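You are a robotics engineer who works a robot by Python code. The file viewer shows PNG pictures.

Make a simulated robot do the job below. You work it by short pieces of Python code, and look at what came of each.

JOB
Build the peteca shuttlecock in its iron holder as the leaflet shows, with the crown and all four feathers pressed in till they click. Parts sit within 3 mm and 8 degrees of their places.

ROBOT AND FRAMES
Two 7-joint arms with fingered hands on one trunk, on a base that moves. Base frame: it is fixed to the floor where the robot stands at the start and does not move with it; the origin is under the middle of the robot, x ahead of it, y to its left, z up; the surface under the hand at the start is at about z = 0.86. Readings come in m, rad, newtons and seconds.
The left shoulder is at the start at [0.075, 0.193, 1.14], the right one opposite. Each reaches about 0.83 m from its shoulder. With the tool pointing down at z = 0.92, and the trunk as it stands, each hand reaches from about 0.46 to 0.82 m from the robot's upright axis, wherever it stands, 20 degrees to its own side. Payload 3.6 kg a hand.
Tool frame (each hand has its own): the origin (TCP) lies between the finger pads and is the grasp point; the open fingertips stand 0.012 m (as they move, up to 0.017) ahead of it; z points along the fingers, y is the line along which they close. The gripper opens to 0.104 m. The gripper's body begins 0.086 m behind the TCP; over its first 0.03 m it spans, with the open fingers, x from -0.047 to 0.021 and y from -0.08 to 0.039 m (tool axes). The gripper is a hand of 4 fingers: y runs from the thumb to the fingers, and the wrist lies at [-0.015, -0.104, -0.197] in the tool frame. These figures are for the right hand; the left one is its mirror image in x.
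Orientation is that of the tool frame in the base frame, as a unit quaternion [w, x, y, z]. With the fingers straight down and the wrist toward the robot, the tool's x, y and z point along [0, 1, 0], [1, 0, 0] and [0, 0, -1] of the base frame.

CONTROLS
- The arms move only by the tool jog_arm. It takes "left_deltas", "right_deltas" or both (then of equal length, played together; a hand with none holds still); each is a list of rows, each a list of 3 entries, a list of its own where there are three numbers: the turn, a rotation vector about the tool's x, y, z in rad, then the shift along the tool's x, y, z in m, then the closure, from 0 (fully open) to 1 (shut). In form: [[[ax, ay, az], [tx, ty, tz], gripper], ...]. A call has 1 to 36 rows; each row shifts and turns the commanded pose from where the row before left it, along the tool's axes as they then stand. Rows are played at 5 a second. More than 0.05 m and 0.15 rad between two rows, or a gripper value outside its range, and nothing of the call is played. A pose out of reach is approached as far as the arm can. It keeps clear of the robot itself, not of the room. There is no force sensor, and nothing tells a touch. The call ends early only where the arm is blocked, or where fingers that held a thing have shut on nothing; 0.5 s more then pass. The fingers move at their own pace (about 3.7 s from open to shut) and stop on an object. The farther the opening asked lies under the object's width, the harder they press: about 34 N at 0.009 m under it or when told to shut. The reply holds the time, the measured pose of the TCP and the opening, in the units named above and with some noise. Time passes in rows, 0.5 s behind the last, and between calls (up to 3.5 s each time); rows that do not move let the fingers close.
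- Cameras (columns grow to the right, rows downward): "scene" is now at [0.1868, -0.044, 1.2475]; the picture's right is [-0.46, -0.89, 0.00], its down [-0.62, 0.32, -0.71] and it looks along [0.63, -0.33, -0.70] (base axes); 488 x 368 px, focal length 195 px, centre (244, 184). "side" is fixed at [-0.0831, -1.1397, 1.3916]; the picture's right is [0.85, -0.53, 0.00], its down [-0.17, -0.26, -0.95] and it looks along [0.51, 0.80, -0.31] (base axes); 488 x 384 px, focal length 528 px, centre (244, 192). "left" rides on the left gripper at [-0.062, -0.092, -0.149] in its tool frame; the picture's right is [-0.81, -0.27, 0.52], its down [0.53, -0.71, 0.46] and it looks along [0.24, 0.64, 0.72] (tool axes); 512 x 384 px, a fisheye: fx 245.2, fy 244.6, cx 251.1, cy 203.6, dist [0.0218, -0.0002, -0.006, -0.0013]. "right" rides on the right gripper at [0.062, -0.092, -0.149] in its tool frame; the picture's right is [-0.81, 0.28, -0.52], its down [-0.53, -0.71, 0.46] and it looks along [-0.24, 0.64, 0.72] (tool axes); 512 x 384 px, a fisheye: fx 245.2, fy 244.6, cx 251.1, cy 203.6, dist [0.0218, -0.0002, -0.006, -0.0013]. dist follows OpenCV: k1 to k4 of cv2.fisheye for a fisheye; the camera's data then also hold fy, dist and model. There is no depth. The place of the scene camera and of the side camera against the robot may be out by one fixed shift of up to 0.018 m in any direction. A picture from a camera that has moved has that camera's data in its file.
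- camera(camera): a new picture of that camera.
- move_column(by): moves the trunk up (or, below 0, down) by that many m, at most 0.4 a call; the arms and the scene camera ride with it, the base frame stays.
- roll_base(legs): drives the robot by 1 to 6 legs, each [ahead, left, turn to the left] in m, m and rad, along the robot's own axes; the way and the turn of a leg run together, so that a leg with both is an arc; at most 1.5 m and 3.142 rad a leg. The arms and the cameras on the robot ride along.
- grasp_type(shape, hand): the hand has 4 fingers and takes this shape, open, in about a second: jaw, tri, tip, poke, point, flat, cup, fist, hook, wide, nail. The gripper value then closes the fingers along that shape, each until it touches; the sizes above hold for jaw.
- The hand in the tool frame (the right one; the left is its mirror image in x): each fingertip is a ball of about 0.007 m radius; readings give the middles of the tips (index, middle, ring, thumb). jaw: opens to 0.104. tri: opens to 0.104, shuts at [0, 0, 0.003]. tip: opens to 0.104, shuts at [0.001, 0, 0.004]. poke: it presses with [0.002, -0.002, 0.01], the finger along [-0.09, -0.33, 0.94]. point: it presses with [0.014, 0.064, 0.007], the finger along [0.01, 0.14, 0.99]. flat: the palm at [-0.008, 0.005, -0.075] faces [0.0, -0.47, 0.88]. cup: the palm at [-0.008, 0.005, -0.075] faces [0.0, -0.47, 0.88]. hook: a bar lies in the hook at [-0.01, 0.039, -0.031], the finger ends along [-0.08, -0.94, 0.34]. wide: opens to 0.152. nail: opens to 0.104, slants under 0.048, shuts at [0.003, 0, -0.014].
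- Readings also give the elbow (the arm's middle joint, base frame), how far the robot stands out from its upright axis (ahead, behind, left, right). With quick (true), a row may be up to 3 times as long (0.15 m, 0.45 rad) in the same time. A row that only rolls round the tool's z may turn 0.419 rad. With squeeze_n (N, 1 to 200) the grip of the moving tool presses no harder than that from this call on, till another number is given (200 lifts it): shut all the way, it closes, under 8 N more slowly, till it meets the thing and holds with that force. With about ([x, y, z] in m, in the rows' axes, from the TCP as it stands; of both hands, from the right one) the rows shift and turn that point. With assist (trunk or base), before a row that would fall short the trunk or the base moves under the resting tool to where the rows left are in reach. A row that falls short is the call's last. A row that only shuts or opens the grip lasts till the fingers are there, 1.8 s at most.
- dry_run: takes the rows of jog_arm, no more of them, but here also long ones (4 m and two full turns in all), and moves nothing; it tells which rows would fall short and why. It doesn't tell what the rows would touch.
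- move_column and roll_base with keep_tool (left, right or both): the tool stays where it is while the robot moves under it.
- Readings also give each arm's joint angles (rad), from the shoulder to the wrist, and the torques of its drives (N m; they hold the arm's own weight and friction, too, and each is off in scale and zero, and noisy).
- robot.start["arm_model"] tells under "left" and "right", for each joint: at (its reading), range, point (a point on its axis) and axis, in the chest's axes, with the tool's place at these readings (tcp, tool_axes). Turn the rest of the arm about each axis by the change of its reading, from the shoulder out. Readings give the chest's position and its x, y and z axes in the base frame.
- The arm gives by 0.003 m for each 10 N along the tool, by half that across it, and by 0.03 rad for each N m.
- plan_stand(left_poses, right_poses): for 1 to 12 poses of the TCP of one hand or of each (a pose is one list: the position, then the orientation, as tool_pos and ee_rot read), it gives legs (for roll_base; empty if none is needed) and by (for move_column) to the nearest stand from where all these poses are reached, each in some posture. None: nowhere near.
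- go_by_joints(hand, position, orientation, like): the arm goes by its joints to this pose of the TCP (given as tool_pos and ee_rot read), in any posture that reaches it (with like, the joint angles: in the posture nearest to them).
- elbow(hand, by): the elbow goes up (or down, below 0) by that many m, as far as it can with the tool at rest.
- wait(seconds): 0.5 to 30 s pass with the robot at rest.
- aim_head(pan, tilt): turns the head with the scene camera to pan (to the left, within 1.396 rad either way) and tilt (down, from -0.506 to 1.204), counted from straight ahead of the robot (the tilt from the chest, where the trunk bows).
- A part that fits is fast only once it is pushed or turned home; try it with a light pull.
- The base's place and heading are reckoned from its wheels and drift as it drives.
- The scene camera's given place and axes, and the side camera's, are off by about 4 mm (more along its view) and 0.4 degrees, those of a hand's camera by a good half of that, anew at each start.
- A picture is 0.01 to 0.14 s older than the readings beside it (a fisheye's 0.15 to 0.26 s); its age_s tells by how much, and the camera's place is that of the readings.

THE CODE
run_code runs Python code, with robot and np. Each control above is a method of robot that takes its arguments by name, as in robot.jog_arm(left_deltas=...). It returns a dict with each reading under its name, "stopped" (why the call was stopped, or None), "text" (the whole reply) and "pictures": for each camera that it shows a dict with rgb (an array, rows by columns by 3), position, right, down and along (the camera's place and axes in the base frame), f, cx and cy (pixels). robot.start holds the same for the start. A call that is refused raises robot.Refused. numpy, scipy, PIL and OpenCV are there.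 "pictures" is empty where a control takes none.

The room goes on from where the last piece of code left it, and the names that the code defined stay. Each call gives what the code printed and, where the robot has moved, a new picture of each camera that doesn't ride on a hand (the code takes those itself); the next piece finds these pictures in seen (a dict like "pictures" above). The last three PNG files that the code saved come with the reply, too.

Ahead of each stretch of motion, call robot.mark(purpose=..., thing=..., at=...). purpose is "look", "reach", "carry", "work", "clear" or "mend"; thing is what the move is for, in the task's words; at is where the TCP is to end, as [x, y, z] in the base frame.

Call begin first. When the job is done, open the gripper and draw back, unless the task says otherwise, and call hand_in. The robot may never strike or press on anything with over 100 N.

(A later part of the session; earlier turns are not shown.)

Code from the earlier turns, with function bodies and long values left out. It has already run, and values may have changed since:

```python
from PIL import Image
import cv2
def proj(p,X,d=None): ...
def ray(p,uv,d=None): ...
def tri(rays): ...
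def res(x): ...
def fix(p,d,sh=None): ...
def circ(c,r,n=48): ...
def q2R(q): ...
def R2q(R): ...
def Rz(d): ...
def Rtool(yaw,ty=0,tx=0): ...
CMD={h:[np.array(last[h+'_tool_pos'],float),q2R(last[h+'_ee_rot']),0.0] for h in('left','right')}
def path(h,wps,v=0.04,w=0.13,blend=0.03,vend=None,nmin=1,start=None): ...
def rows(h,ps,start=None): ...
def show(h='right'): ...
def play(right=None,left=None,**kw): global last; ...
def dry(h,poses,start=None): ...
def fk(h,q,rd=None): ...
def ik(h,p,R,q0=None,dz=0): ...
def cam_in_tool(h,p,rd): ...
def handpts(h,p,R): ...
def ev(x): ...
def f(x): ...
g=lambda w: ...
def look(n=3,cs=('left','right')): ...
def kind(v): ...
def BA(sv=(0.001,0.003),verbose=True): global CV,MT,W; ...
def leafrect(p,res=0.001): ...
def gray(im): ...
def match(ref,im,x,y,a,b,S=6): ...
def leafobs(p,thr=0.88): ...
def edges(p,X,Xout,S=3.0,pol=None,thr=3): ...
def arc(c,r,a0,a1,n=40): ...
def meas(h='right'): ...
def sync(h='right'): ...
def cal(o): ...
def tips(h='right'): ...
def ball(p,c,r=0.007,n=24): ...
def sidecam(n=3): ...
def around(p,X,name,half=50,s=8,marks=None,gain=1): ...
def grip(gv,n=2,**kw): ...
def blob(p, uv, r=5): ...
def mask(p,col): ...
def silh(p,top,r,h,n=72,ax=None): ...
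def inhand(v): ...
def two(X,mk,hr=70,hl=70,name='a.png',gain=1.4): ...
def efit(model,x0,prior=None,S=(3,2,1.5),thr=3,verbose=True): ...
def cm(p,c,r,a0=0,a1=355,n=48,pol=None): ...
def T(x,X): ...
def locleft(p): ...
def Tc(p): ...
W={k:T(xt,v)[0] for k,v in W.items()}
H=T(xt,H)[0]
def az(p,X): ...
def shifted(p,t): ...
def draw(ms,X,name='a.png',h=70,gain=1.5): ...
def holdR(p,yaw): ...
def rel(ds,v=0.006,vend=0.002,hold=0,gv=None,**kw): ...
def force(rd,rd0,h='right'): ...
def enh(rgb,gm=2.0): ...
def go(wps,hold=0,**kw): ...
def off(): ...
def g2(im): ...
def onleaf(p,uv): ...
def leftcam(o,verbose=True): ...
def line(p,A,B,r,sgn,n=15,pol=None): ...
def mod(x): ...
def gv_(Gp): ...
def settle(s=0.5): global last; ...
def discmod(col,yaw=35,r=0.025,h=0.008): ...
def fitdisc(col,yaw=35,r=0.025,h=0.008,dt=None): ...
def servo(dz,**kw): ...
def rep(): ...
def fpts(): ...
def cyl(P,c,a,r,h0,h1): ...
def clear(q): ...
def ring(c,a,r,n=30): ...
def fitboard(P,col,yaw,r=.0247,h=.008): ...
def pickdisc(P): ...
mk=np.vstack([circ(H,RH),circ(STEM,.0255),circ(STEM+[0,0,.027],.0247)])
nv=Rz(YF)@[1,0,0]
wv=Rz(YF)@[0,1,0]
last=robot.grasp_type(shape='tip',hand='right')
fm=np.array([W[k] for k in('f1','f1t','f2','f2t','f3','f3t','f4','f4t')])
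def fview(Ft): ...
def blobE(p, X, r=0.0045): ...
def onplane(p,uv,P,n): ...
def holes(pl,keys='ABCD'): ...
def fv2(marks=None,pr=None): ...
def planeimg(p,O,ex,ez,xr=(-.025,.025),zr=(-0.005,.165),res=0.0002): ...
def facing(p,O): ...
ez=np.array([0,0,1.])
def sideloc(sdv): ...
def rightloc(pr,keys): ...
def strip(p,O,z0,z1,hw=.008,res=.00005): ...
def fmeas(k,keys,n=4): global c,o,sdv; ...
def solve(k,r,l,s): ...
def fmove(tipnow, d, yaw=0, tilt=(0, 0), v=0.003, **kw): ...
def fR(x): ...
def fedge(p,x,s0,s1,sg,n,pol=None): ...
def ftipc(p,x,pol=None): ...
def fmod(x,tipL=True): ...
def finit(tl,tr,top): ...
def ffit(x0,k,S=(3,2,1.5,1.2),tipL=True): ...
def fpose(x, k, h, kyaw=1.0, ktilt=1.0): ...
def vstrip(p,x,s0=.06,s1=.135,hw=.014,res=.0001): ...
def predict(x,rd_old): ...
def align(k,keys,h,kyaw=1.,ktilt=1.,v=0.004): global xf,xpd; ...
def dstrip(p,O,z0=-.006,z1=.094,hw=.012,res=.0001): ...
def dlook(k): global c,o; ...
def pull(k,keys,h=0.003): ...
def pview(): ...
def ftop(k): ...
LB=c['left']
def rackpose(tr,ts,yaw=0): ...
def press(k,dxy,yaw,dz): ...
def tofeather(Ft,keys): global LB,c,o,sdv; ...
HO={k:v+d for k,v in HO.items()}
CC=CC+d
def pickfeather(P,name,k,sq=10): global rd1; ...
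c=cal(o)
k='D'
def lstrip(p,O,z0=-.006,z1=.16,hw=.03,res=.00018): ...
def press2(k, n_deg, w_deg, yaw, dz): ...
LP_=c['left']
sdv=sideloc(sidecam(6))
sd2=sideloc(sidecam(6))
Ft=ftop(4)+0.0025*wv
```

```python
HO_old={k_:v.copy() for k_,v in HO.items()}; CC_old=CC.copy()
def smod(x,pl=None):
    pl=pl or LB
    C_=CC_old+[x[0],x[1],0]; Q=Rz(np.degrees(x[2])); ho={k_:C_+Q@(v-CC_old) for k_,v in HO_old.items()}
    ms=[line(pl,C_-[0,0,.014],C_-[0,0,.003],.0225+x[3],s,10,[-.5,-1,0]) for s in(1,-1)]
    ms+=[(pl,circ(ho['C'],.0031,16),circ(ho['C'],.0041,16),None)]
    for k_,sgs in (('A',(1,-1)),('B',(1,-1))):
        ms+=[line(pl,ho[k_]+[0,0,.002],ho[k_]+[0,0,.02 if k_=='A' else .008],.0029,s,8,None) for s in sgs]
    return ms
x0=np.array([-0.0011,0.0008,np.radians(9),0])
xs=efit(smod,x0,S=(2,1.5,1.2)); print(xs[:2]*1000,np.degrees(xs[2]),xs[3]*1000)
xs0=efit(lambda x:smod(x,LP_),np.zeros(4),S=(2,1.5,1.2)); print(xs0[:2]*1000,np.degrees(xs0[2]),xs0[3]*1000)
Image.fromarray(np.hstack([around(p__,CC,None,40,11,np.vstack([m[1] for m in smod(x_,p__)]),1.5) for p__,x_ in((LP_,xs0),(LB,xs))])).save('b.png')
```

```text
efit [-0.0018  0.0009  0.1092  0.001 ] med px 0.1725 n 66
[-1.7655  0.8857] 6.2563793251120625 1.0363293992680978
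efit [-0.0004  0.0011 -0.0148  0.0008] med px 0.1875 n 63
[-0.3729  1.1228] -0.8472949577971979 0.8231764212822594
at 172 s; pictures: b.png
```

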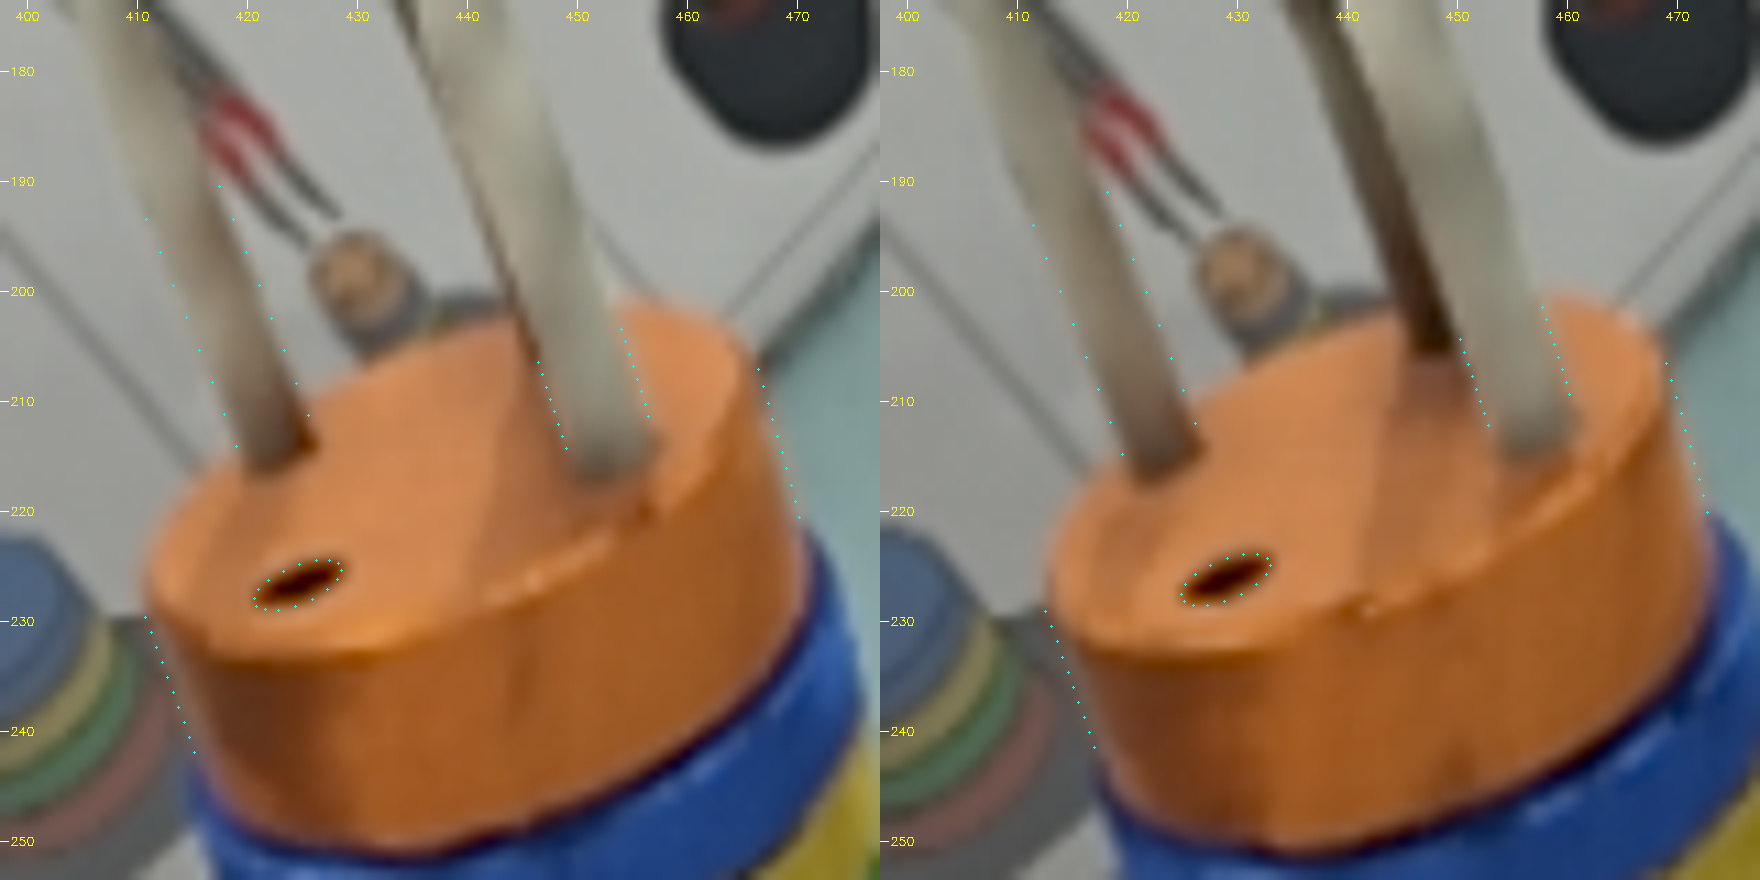

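```python
CC=CC_old+[-0.0016,0.0005,0]; Q_=Rz(6.8); HO={k_:CC+Q_@(v-CC_old) for k_,v in HO_old.items()}
print({k_:((v-HO[k_])*1000).round(1) for k_,v in holes(LB,'C').items()})
t_,e_=tri([ray(c['right'],(234.6,257.4)),ray(sdv,(335.7,224.8))]); b_,e2=tri([ray(c['right'],(185.5,284.8)),ray(sdv,(332.0,291.0))])
B3=np.array([nv,wv,ez]).T
print('top',(t_-Ft)@B3*1000,e_,'bottom',(b_-Ft)@B3*1000,e2,'old top',(W['f4t']-Ft)@B3*1000,(W['f4']-Ft)@B3*1000)
i_,e3=tri([ray(c['right'],(249.7,232.0)),ray(sdv,(344.2,214.6))]); print('index seen - read',(i_-tips()[0])@B3*1000,e3)
Image.fromarray(np.hstack([around(c['right'],Ft,None,35,12,np.vstack([fm]+[ball(c['right'],t) for t in tips()[[0,3]]]),1.3),around(sdv,Ft,None,20,21,np.vstack([fm]+[ball(sdv,t) for t in tips()[[0,3]]]),1.3)])).save('a.png')
```

```text
{'C': array([-0.1,  0.3, -0. ])}
top [ 0.3077 -1.7877 -0.6387] [np.float64(8.427161881676513e-05), np.float64(8.427161881690856e-05)] bottom [   1.3776   -1.7472 -139.5467] [np.float64(0.0003679625963934198), np.float64(0.0003679625963933497)] old top [-0.3333 -2.4687  0.    ] [   0.6667   -2.5626 -139.8017]
index seen - read [0.6106 0.1399 0.0547] [np.float64(0.00029302345402539964), np.float64(0.00029302345402567725)]
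at 172 s; pictures: a.png
```

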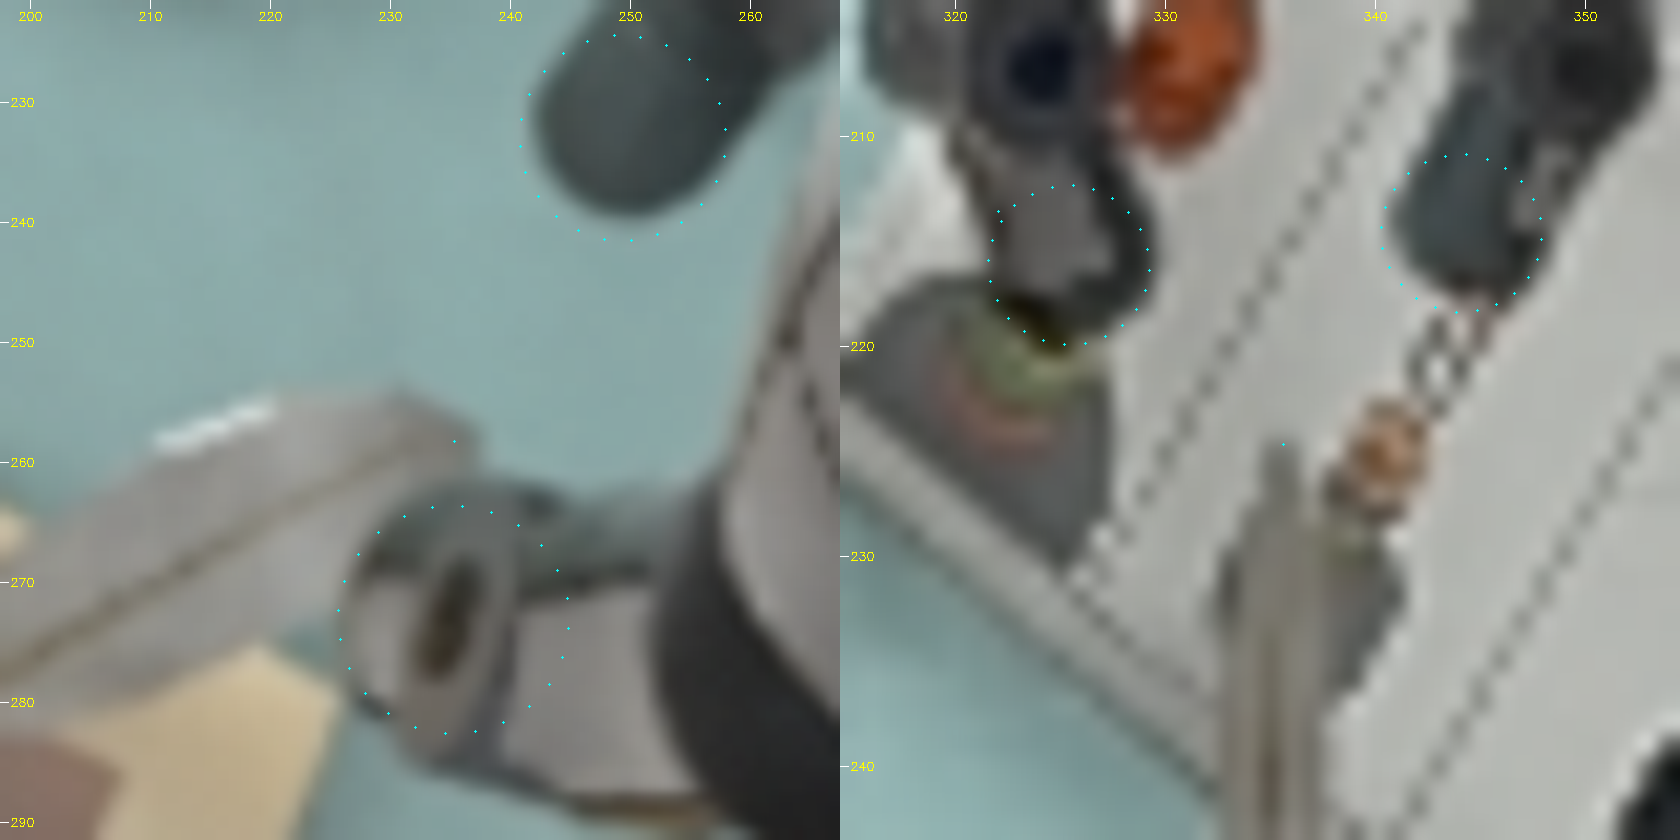

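```python
k='C'
pickfeather(Ft+0.0005*wv+0.0007*nv-[0,0,0.013],'fourth feather',k)
o=look(); c=cal(o); sdv=sidecam()
tp_=meas()[0]-[0,0,.148]
Image.fromarray(np.hstack([around(c['right'],tp_+[0,0,.07],None,50,9,np.vstack([tp_]+[ball(c['right'],t) for t in tips()[[0,3]]]),1.3),around(sdv,tp_+[0,0,.07],None,50,9,np.vstack([tp_]+[ball(sdv,t) for t in tips()[[0,3]]]),1.3)])).save('a.png')
```

```text
rows 5
right t 173.3 stop None pos [ 0.555  -0.4566  1.0181] err mm [-1.1  1.2  0.6] rot err deg [ 0.02 -0.41  0.3 ] w 0.017
  tips [[0.001, 0.0151, 0.0047], [-0.0084, -0.0038, -0.047], [-0.0256, -0.0072, -0.0547], [-0.0007, -0.0167, 0.003]] 
  q [ 0.016  1.349  0.958  1.662  1.19  -1.408  0.305] tau [ 4.67 13.81  7.03  0.97 -0.25  0.46  0.04]
off n,w -0.26424984274300645 0.5811857020661613
right t 175.2 stop None pos [ 0.555  -0.4565  1.0183] err mm [-1.1  1.3  0.8] rot err deg [ 0.02 -0.41  0.3 ] w 0.0
  tips [[0.002, 0.004, 0.0042], [-0.009, -0.0027, -0.0533], [-0.0252, -0.0066, -0.0627], [0.0003, -0.0076, 0.0025]] 
  q [ 0.017  1.349  0.96   1.662  1.19  -1.408  0.305] tau [ 4.75 13.76  6.94  0.88 -0.26  0.43  0.02]
[0.0154 0.0352 0.6689]
right t 176.8 stop None pos [ 0.5568 -0.456   1.0551] err mm [0.7 1.8 2.6] rot err deg [ 0.02 -0.41  0.3 ] w 0.0
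  tips [[0.002, 0.004, 0.0042], [-0.0089, -0.0025, -0.0581], [-0.0252, -0.0052, -0.0659], [0.0003, -0.0076, 0.0025]] 
  q [ 0.054  1.414  0.991  1.618  1.225 -1.475  0.295] tau [ 4.99 13.93  6.49  0.98 -0.29  0.5   0.05]
at 177 s; pictures: scene, side, a.png
```

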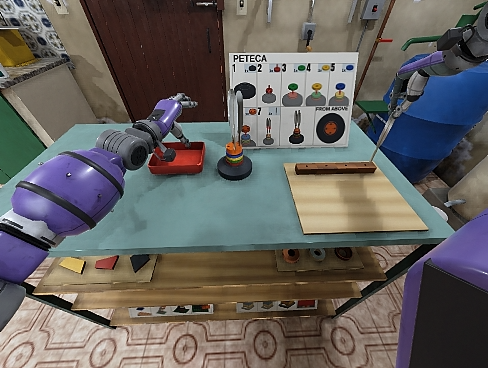

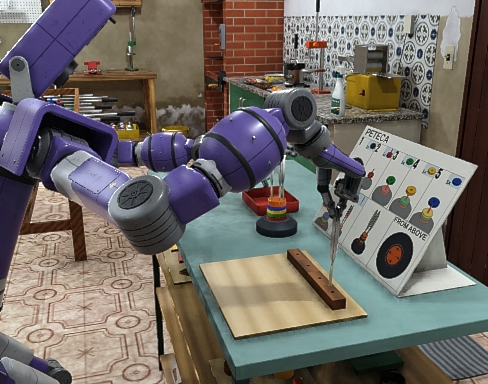

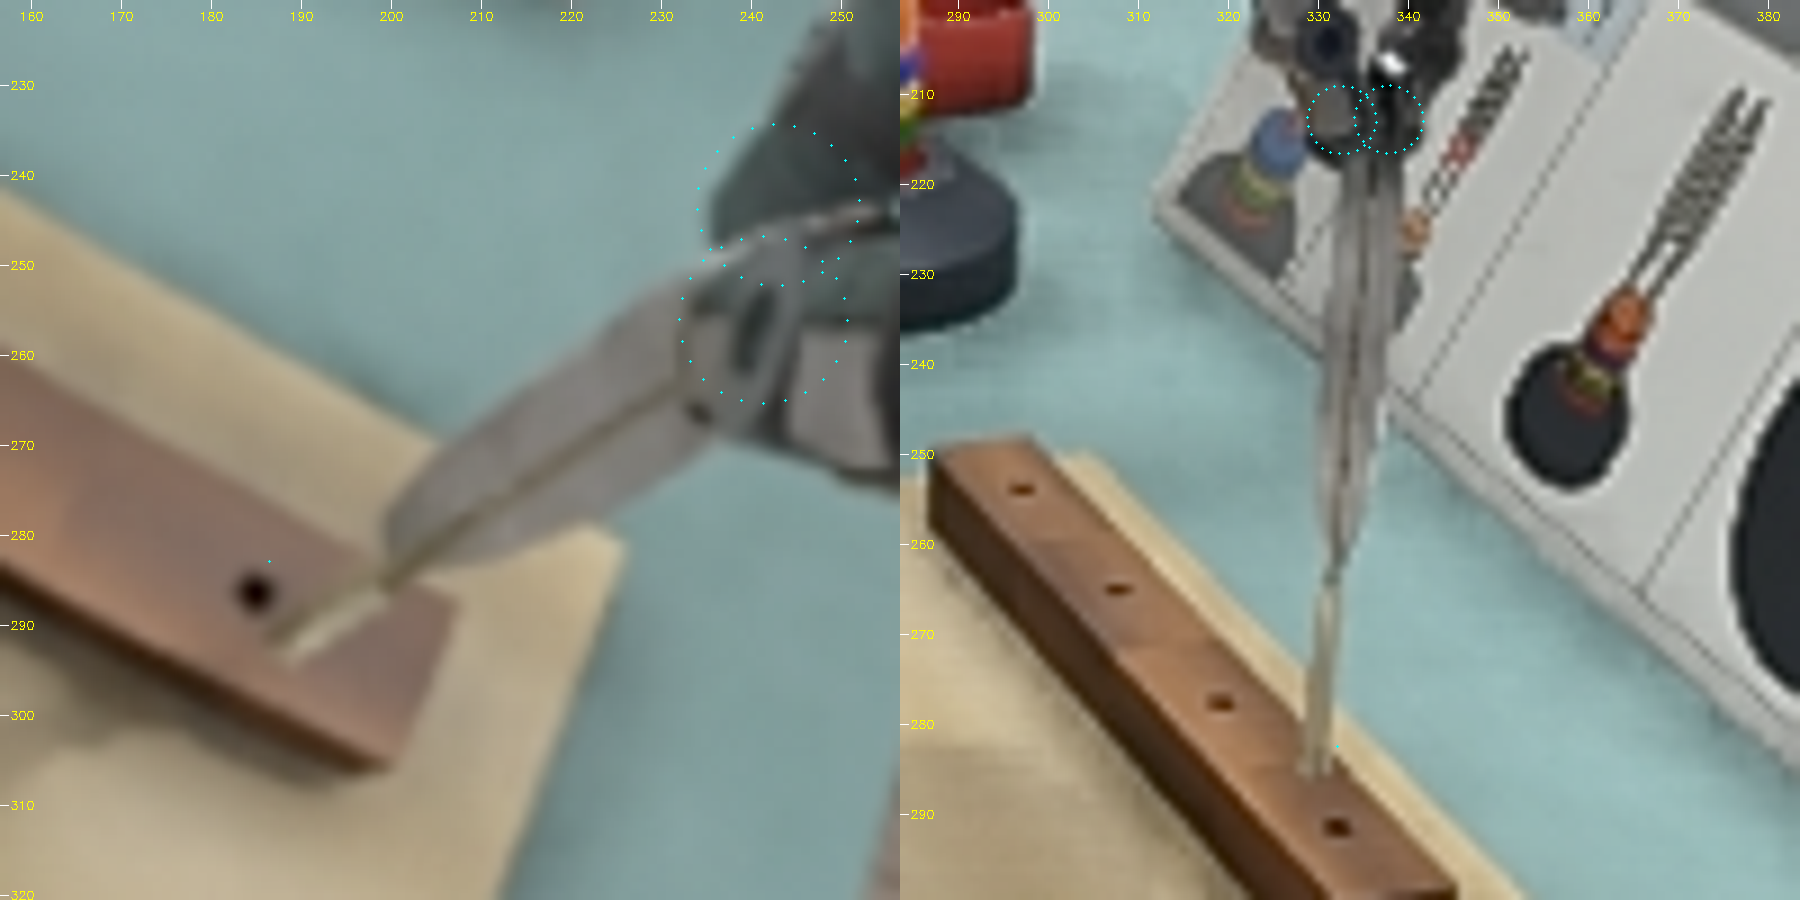

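```python
xf=rackpose((186.6,293.6),(329.6,285.8),5)
t=xf[:3]; a=tips()[[0,3]].mean(0)-0.003*wv-t; a/=np.linalg.norm(a); x1=np.r_[t,-a[1],a[0],np.radians(5)]; print(np.degrees(x1[3:]))
Image.fromarray(np.hstack([vstrip(c['right'],x1),vstrip(sdv,x1)])).save('a.png')
```

```text
tip in tool [ -6.  -10.1 150.6] [np.float64(0.0016793059022845744), np.float64(0.001679305902284823)] [-2.1627  4.0102  5.    ]
[-1.0439  3.6968  5.    ]
angle -119.6 peaks mm [-7.3 -0.2  1.9  8.3] [3.1 2.9 2.6 3. ]
angle -28.0 peaks mm [-6.  -3.  -0.   2.4  5.2  7.1 11.2] [2.7 1.  3.  3.2 1.1 2.2 3. ]
at 177 s; pictures: a.png
```

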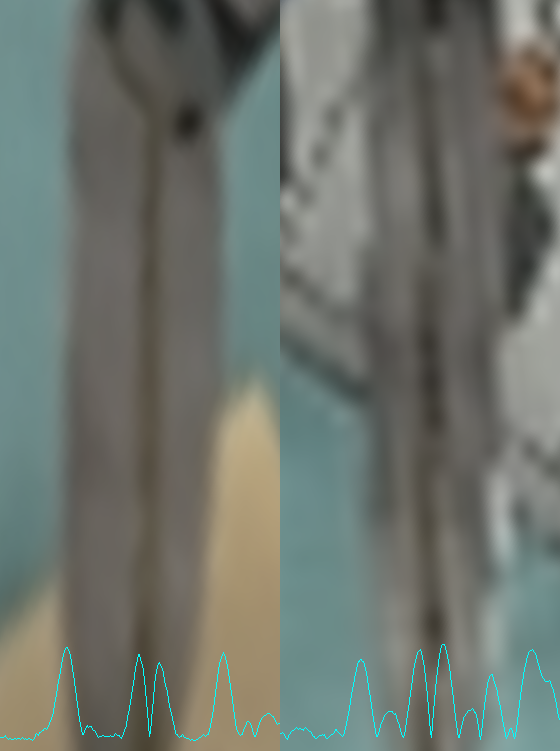

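```python
YF=-15.8+7.0; nv=Rz(YF)@np.array([1.,0,0]); wv=Rz(YF)@np.array([0,1.,0]); B3=np.array([nv,wv,ez]).T
xf=np.r_[xf[:3],np.radians([-0.4,3.7,2.0])]
k='C'; p_,R_=fpose(xf,k,0.008); rdo=o['rd']; p0=CMD['right'][0]
print(p_,np.degrees(np.arctan2(R_[1,1],R_[0,1])),(HO['C']-CC)@B3, LB['position'])
wps=[(p0+[0.008,0.05,0.05],None,None),(p_-0.060*nv-0.06*wv+[0,0,0.022],R_,None),(p_-0.050*nv+0.020*wv+[0,0,0.022],R_,None),(p_-0.002*nv+0.024*wv+[0,0,0.020],R_,None),(p_+0.002*wv+[0,0,0.012],R_,None),(p_,R_,None)]
ps=path('right',wps,v=0.03,blend=0.012,vend=0.003)
print(len(ps)); print(np.array([(q[0]-p_)@B3*1000 for q in ps]).round(0)); print(dry('right',ps[:36]))
```

```text
[ 0.696  -0.0674  1.1033] -17.84199574617001 [ 0.      0.0161 -0.    ] [0.6037 0.0748 1.0204]
22
[[ -78. -400.  -43.]
 [ -78. -387.  -31.]
 [ -78. -366.  -10.]
 [ -77. -340.    1.]
 [ -75. -310.    3.]
 [ -74. -280.    5.]
 [ -72. -251.    7.]
 [ -70. -221.   10.]
 [ -68. -191.   12.]
 [ -66. -162.   14.]
 [ -64. -132.   16.]
 [ -63. -102.   19.]
 [ -61.  -72.   21.]
 [ -58.  -43.   22.]
 [ -54.  -13.   22.]
 [ -49.   15.   22.]
 [ -24.   22.   21.]
 [  -3.   19.   18.]
 [  -0.    7.   14.]
 [  -0.    2.    8.]
 [  -0.    1.    3.]
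 [   0.    0.    0.]]
every row is in reach
right fingertips at the last pose, as now bent (base frame): [[0.701, -0.066, 1.098], [0.688, -0.074, 1.159], [0.68, -0.089, 1.167], [0.689, -0.064, 1.099]]
at 177 s; pictures: scene, side
```

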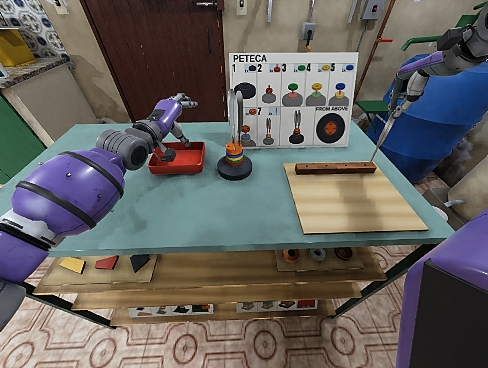

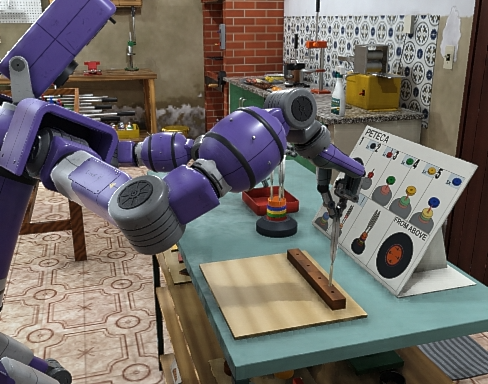

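```python
robot.mark(purpose='carry',thing='fourth feather',at=p_.tolist())
wps[-1]=(p_+[0,0,0.001],R_,None)
go(wps,v=0.025,blend=0.014,vend=0.003); settle(); show()
xpd=predict(xf,rdo); print('pred',((xpd[:3]-HO[k])*1000).round(1),np.degrees(xpd[3:]))
fmeas(k,''); print(((holes(c['left'],'C')['C']-HO['C'])*1000).round(1))
Image.fromarray(np.hstack([lstrip(p__,HO[k]) for p__ in (c['right'],c['left'],sdv)]+[cv2.resize(around(c['right'],HO[k]+[0,0,.05],None,46,10,np.vstack([circ(v,.003,8) for v in HO.values()]),1.3),(923,923))])).save('b.png')
```

```text
rows 25
right t 182.1 stop None pos [ 0.6975 -0.0652  1.1031] err mm [ 1.5  2.2 -1.2] rot err deg [-0.2  -0.09  0.11] w 0.0
  tips [[0.002, 0.004, 0.0042], [-0.0089, -0.0025, -0.0581], [-0.0251, -0.0046, -0.0655], [0.0003, -0.0076, 0.0025]] 
  q [-0.368  2.473  1.04   1.567  1.405 -1.281  1.347] tau [11.35  2.72  6.52 -3.08 -0.81  0.2   0.07]
right t 182.6 stop None pos [ 0.6975 -0.0652  1.1032] err mm [ 1.5  2.2 -1.1] rot err deg [-0.2  -0.09  0.11] w 0.0
  tips [[0.002, 0.004, 0.0042], [-0.0089, -0.0025, -0.0581], [-0.0251, -0.0046, -0.0655], [0.0003, -0.0076, 0.0025]] 
  q [-0.368  2.473  1.04   1.567  1.405 -1.283  1.347] tau [11.6   3.58  6.55 -3.23 -0.74  0.15  0.03]
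pred [1.7 1.1 5.3] [ 0.2294 -0.3151  0.2077]
side shift [0.449 1.337]
facing [[-0.75, -0.66], [-0.84, -0.54], [0.81, -0.59]]
[-0.1 -0.1 -0. ]
at 183 s; pictures: scene, side, a.png, b.png
```

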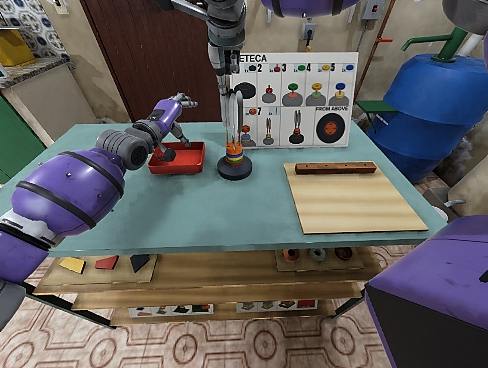

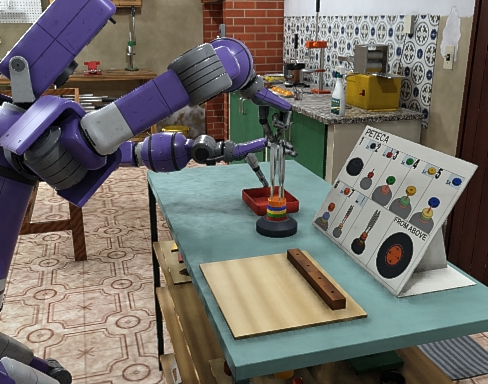

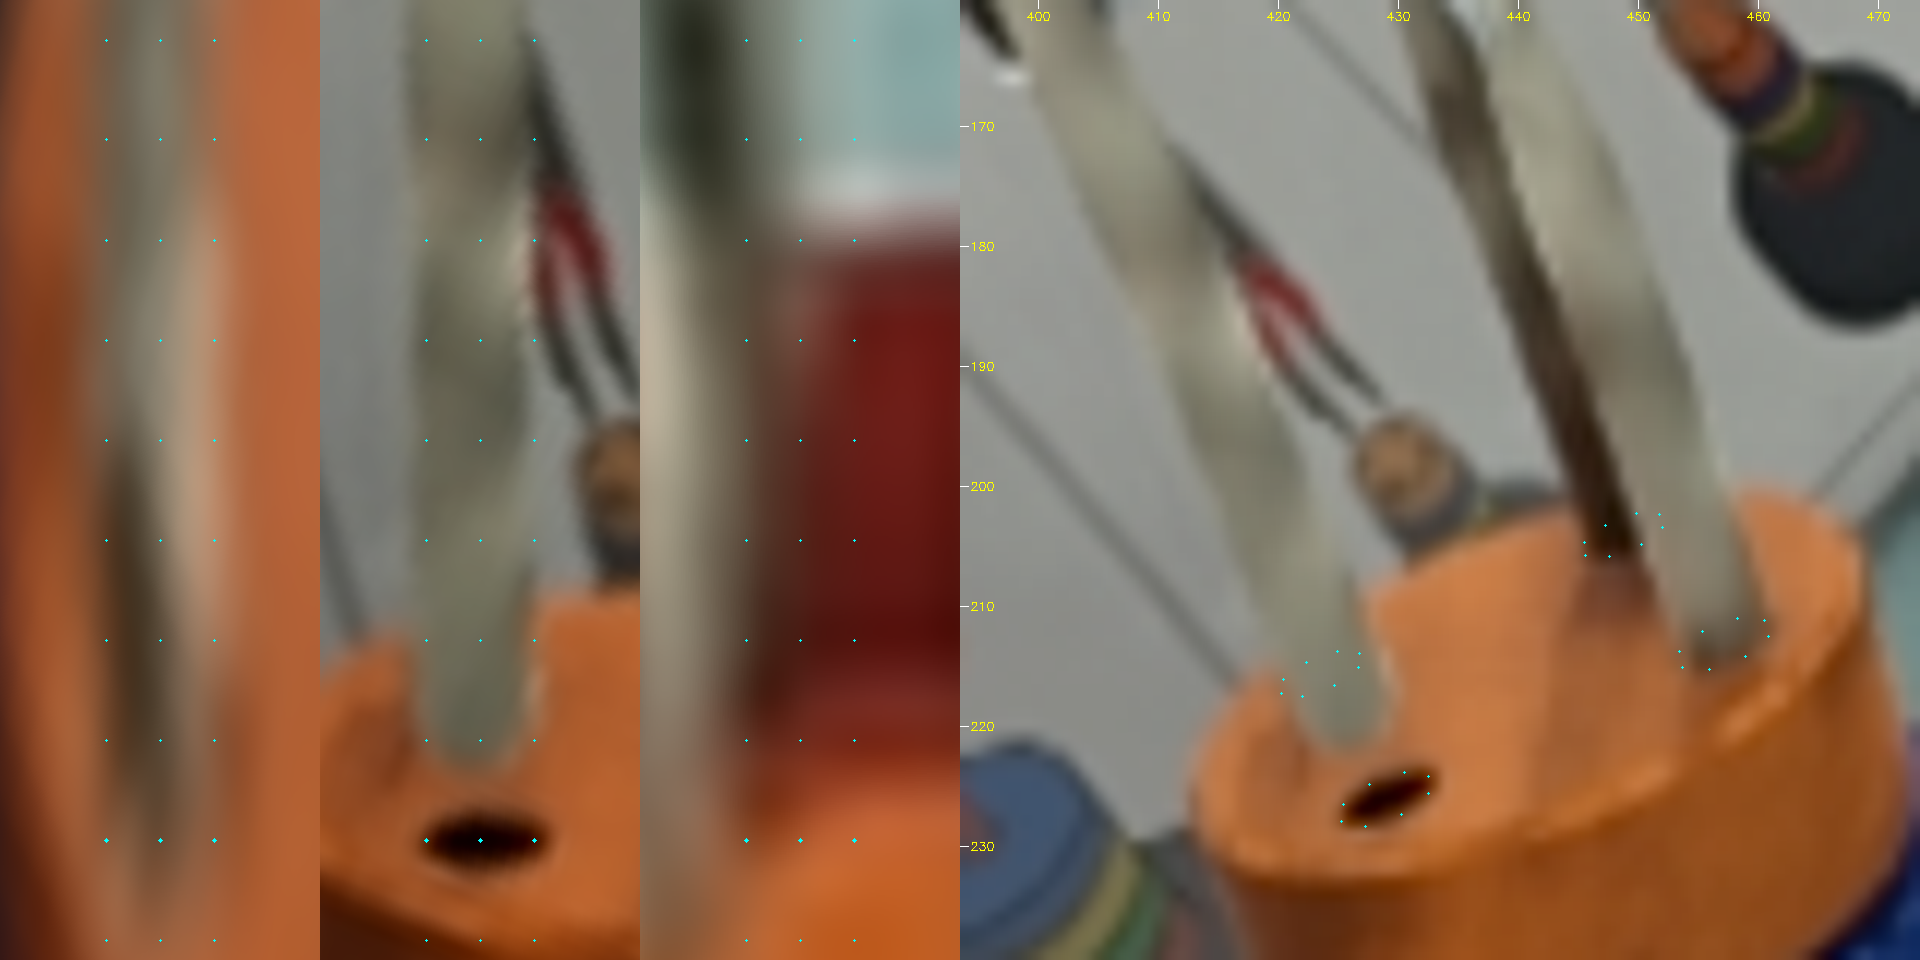

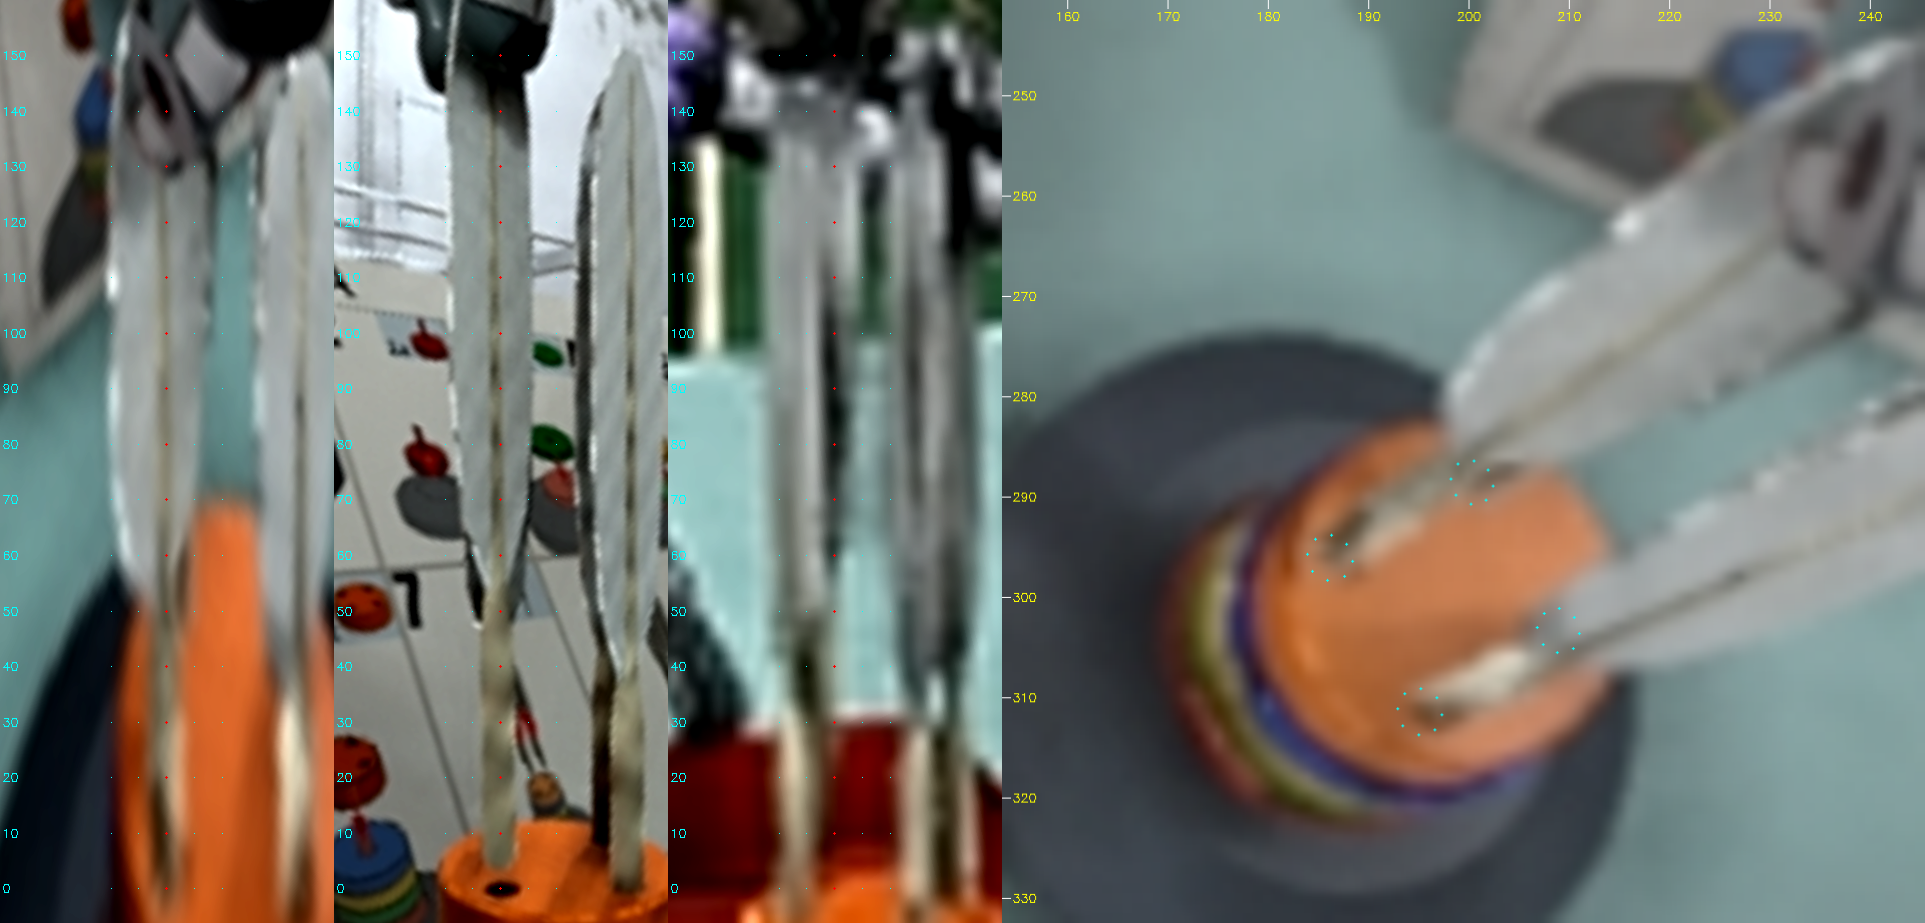

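```python
pr=c['right']
def arc(C_,r,a0,a1,n): a=np.radians(np.linspace(a0,a1,n)); return C_+r*np.c_[np.cos(a),np.sin(a),0*a]
dcam=pr['position']-CC; az=np.degrees(np.arctan2(dcam[1],dcam[0])); print('az',az,'elev',np.degrees(np.arctan2(dcam[2],np.hypot(*dcam[:2]))))
def cmod(x):
    p__=shifted(pr,np.r_[x[:2],0]); C_=CC-[0,0,.0005]
    return [(p__,arc(C_,.0232+x[2],az+a0,az+a1,n),arc(C_,.0242+x[2],az+a0,az+a1,n),[-1,0.3,0.5]) for a0,a1,n in((160,200,12),(-110,-85,6),(85,115,6),(-70,70,20))]
xc=efit(cmod,[0,0,0],S=(2,1.5)); print(xc*1000)
prc=shifted(pr,np.r_[xc[:2],0])
def topview(p,O,hw=.03,res=.00007):
    a,b=np.meshgrid(np.arange(hw,-hw,-res),np.arange(hw,-hw,-res)); X=O+np.stack([b,a,0*a],-1)
    uv=proj(p,X.reshape(-1,3)).reshape(*a.shape,2).astype(np.float32); im=cv2.remap(p['rgb'],uv[...,0],uv[...,1],cv2.INTER_CUBIC)
    for P_ in np.vstack([circ(v,.003,8) for v in HO.values()]+[circ(CC,.0232,48)]+list(HO.values())):
        cv2.circle(im,(int((hw-(P_[1]-O[1]))/res),int((hw-(P_[0]-O[0]))/res)),1,(0,255,255),-1)
    return im
sd8=sideloc(sidecam(16))
Image.fromarray(np.hstack([topview(prc,CC),cv2.resize(lstrip(sd8,HO[k],-.025,.045,.035,.00008),(858,858))])).save('b.png')
```

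```text
az 125.65029255766737 elev 67.18764007900846
efit [-0.0004  0.0016 -0.0002] med px 0.1175 n 35
[-0.4272  1.6374 -0.2155]
side shift [0.4557 1.3438]
at 183 s; pictures: b.png
```

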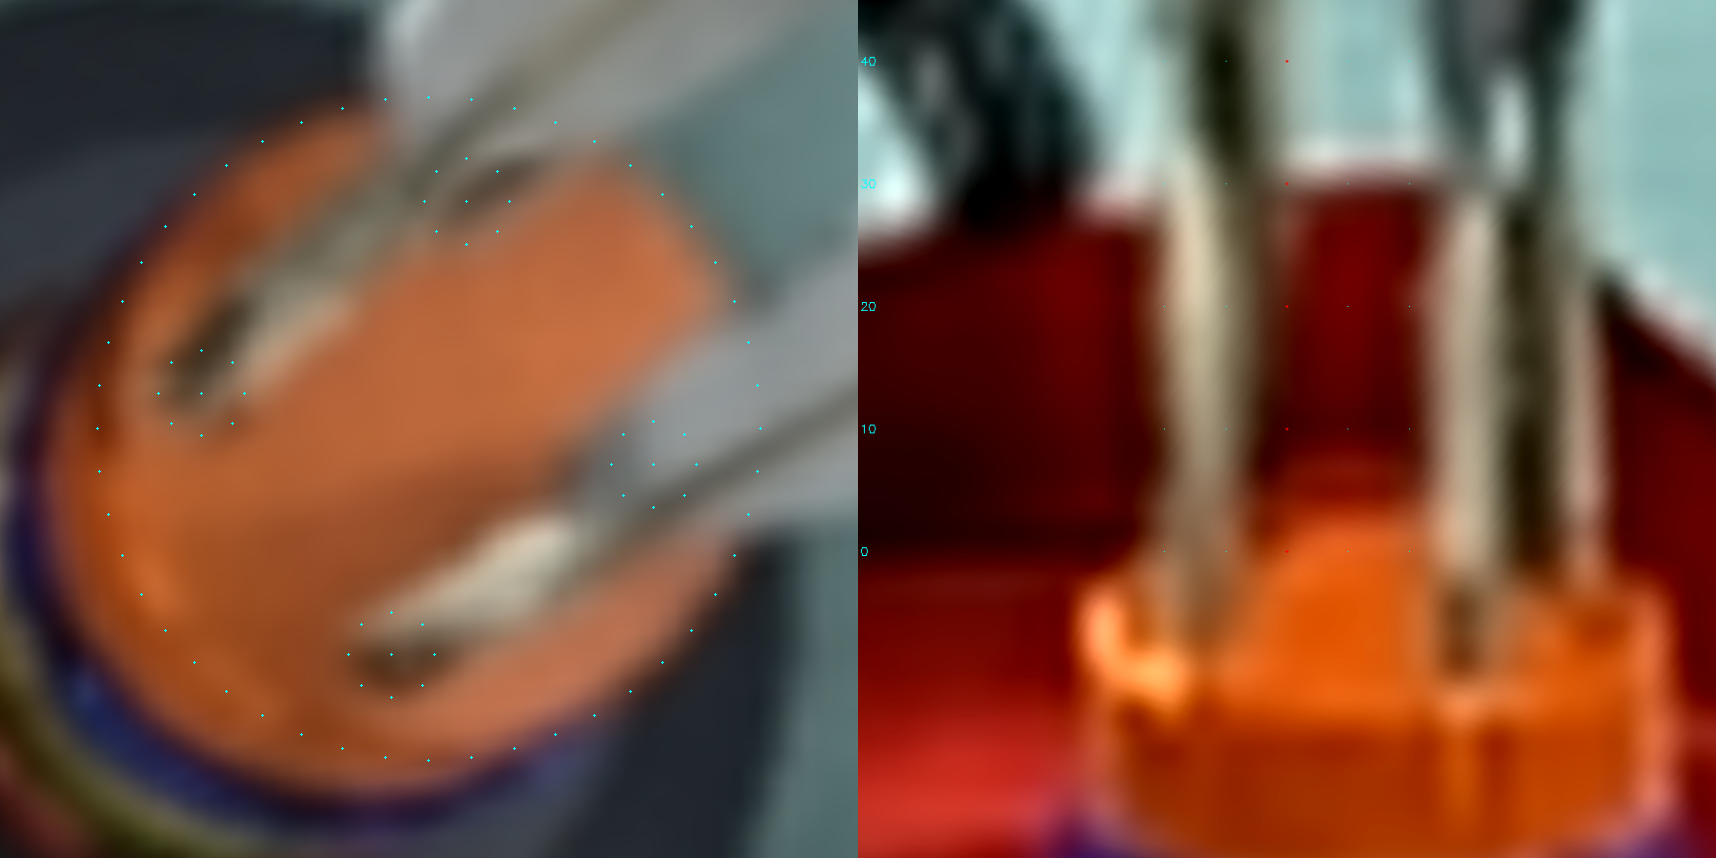

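```python
xf=np.r_[HO[k]+np.array([-1.43,3.24,5.2])/1000,np.radians([0.7,0.9,0])]
p_,R_=fpose(xf,k,0.0008); rdo=o['rd']; rd0=last; goal=meas()[0]-(xf[:3]-HO[k])
go([(p_+[0,0,0.0015],R_,None),(p_,R_,None)],v=0.003,w=0.04,vend=0.001,blend=0.001); rep()
xpd=predict(xf,rdo); print('pred',((xpd[:3]-HO[k])*1000).round(1),np.degrees(xpd[3:]))
fmeas(k,''); pr=c['right']; xc=efit(cmod,[0,0.001,0],S=(2,1.5)); prc=shifted(pr,np.r_[xc[:2],0])
Image.fromarray(np.hstack([topview(prc,CC),cv2.resize(lstrip(sdv,HO[k],-.025,.045,.035,.00008),(858,858))])).save('b.png')
```

```text
rows 4
right t 183.7 stop None pos [ 0.6958 -0.0656  1.0974] err mm [ 0.8  3.2 -2.5] rot err deg [ 0.13 -0.24  0.13] w 0.0
  tips [[0.002, 0.004, 0.0042], [-0.0089, -0.0025, -0.0581], [-0.0251, -0.0046, -0.0655], [0.0003, -0.0076, 0.0025]] 
  q [-0.365  2.468  1.028  1.595  1.382 -1.281  1.37 ] tau [11.37  3.56  6.51 -3.17 -0.75  0.07  0.07]
rel to goal mm [-3.1  2.8 -0.6] F [0.  0.2 0.3]
pred [-1.7  0.9 -0.6] [-0.0405  0.3608 -0.0282]
side shift [0.4487 1.3368]
facing [[-0.74, -0.67], [-0.84, -0.54], [0.81, -0.59]]
efit [ 0.0029 -0.0021 -0.0001] med px 0.105 n 34
at 184 s; pictures: scene, side, a.png, b.png
```

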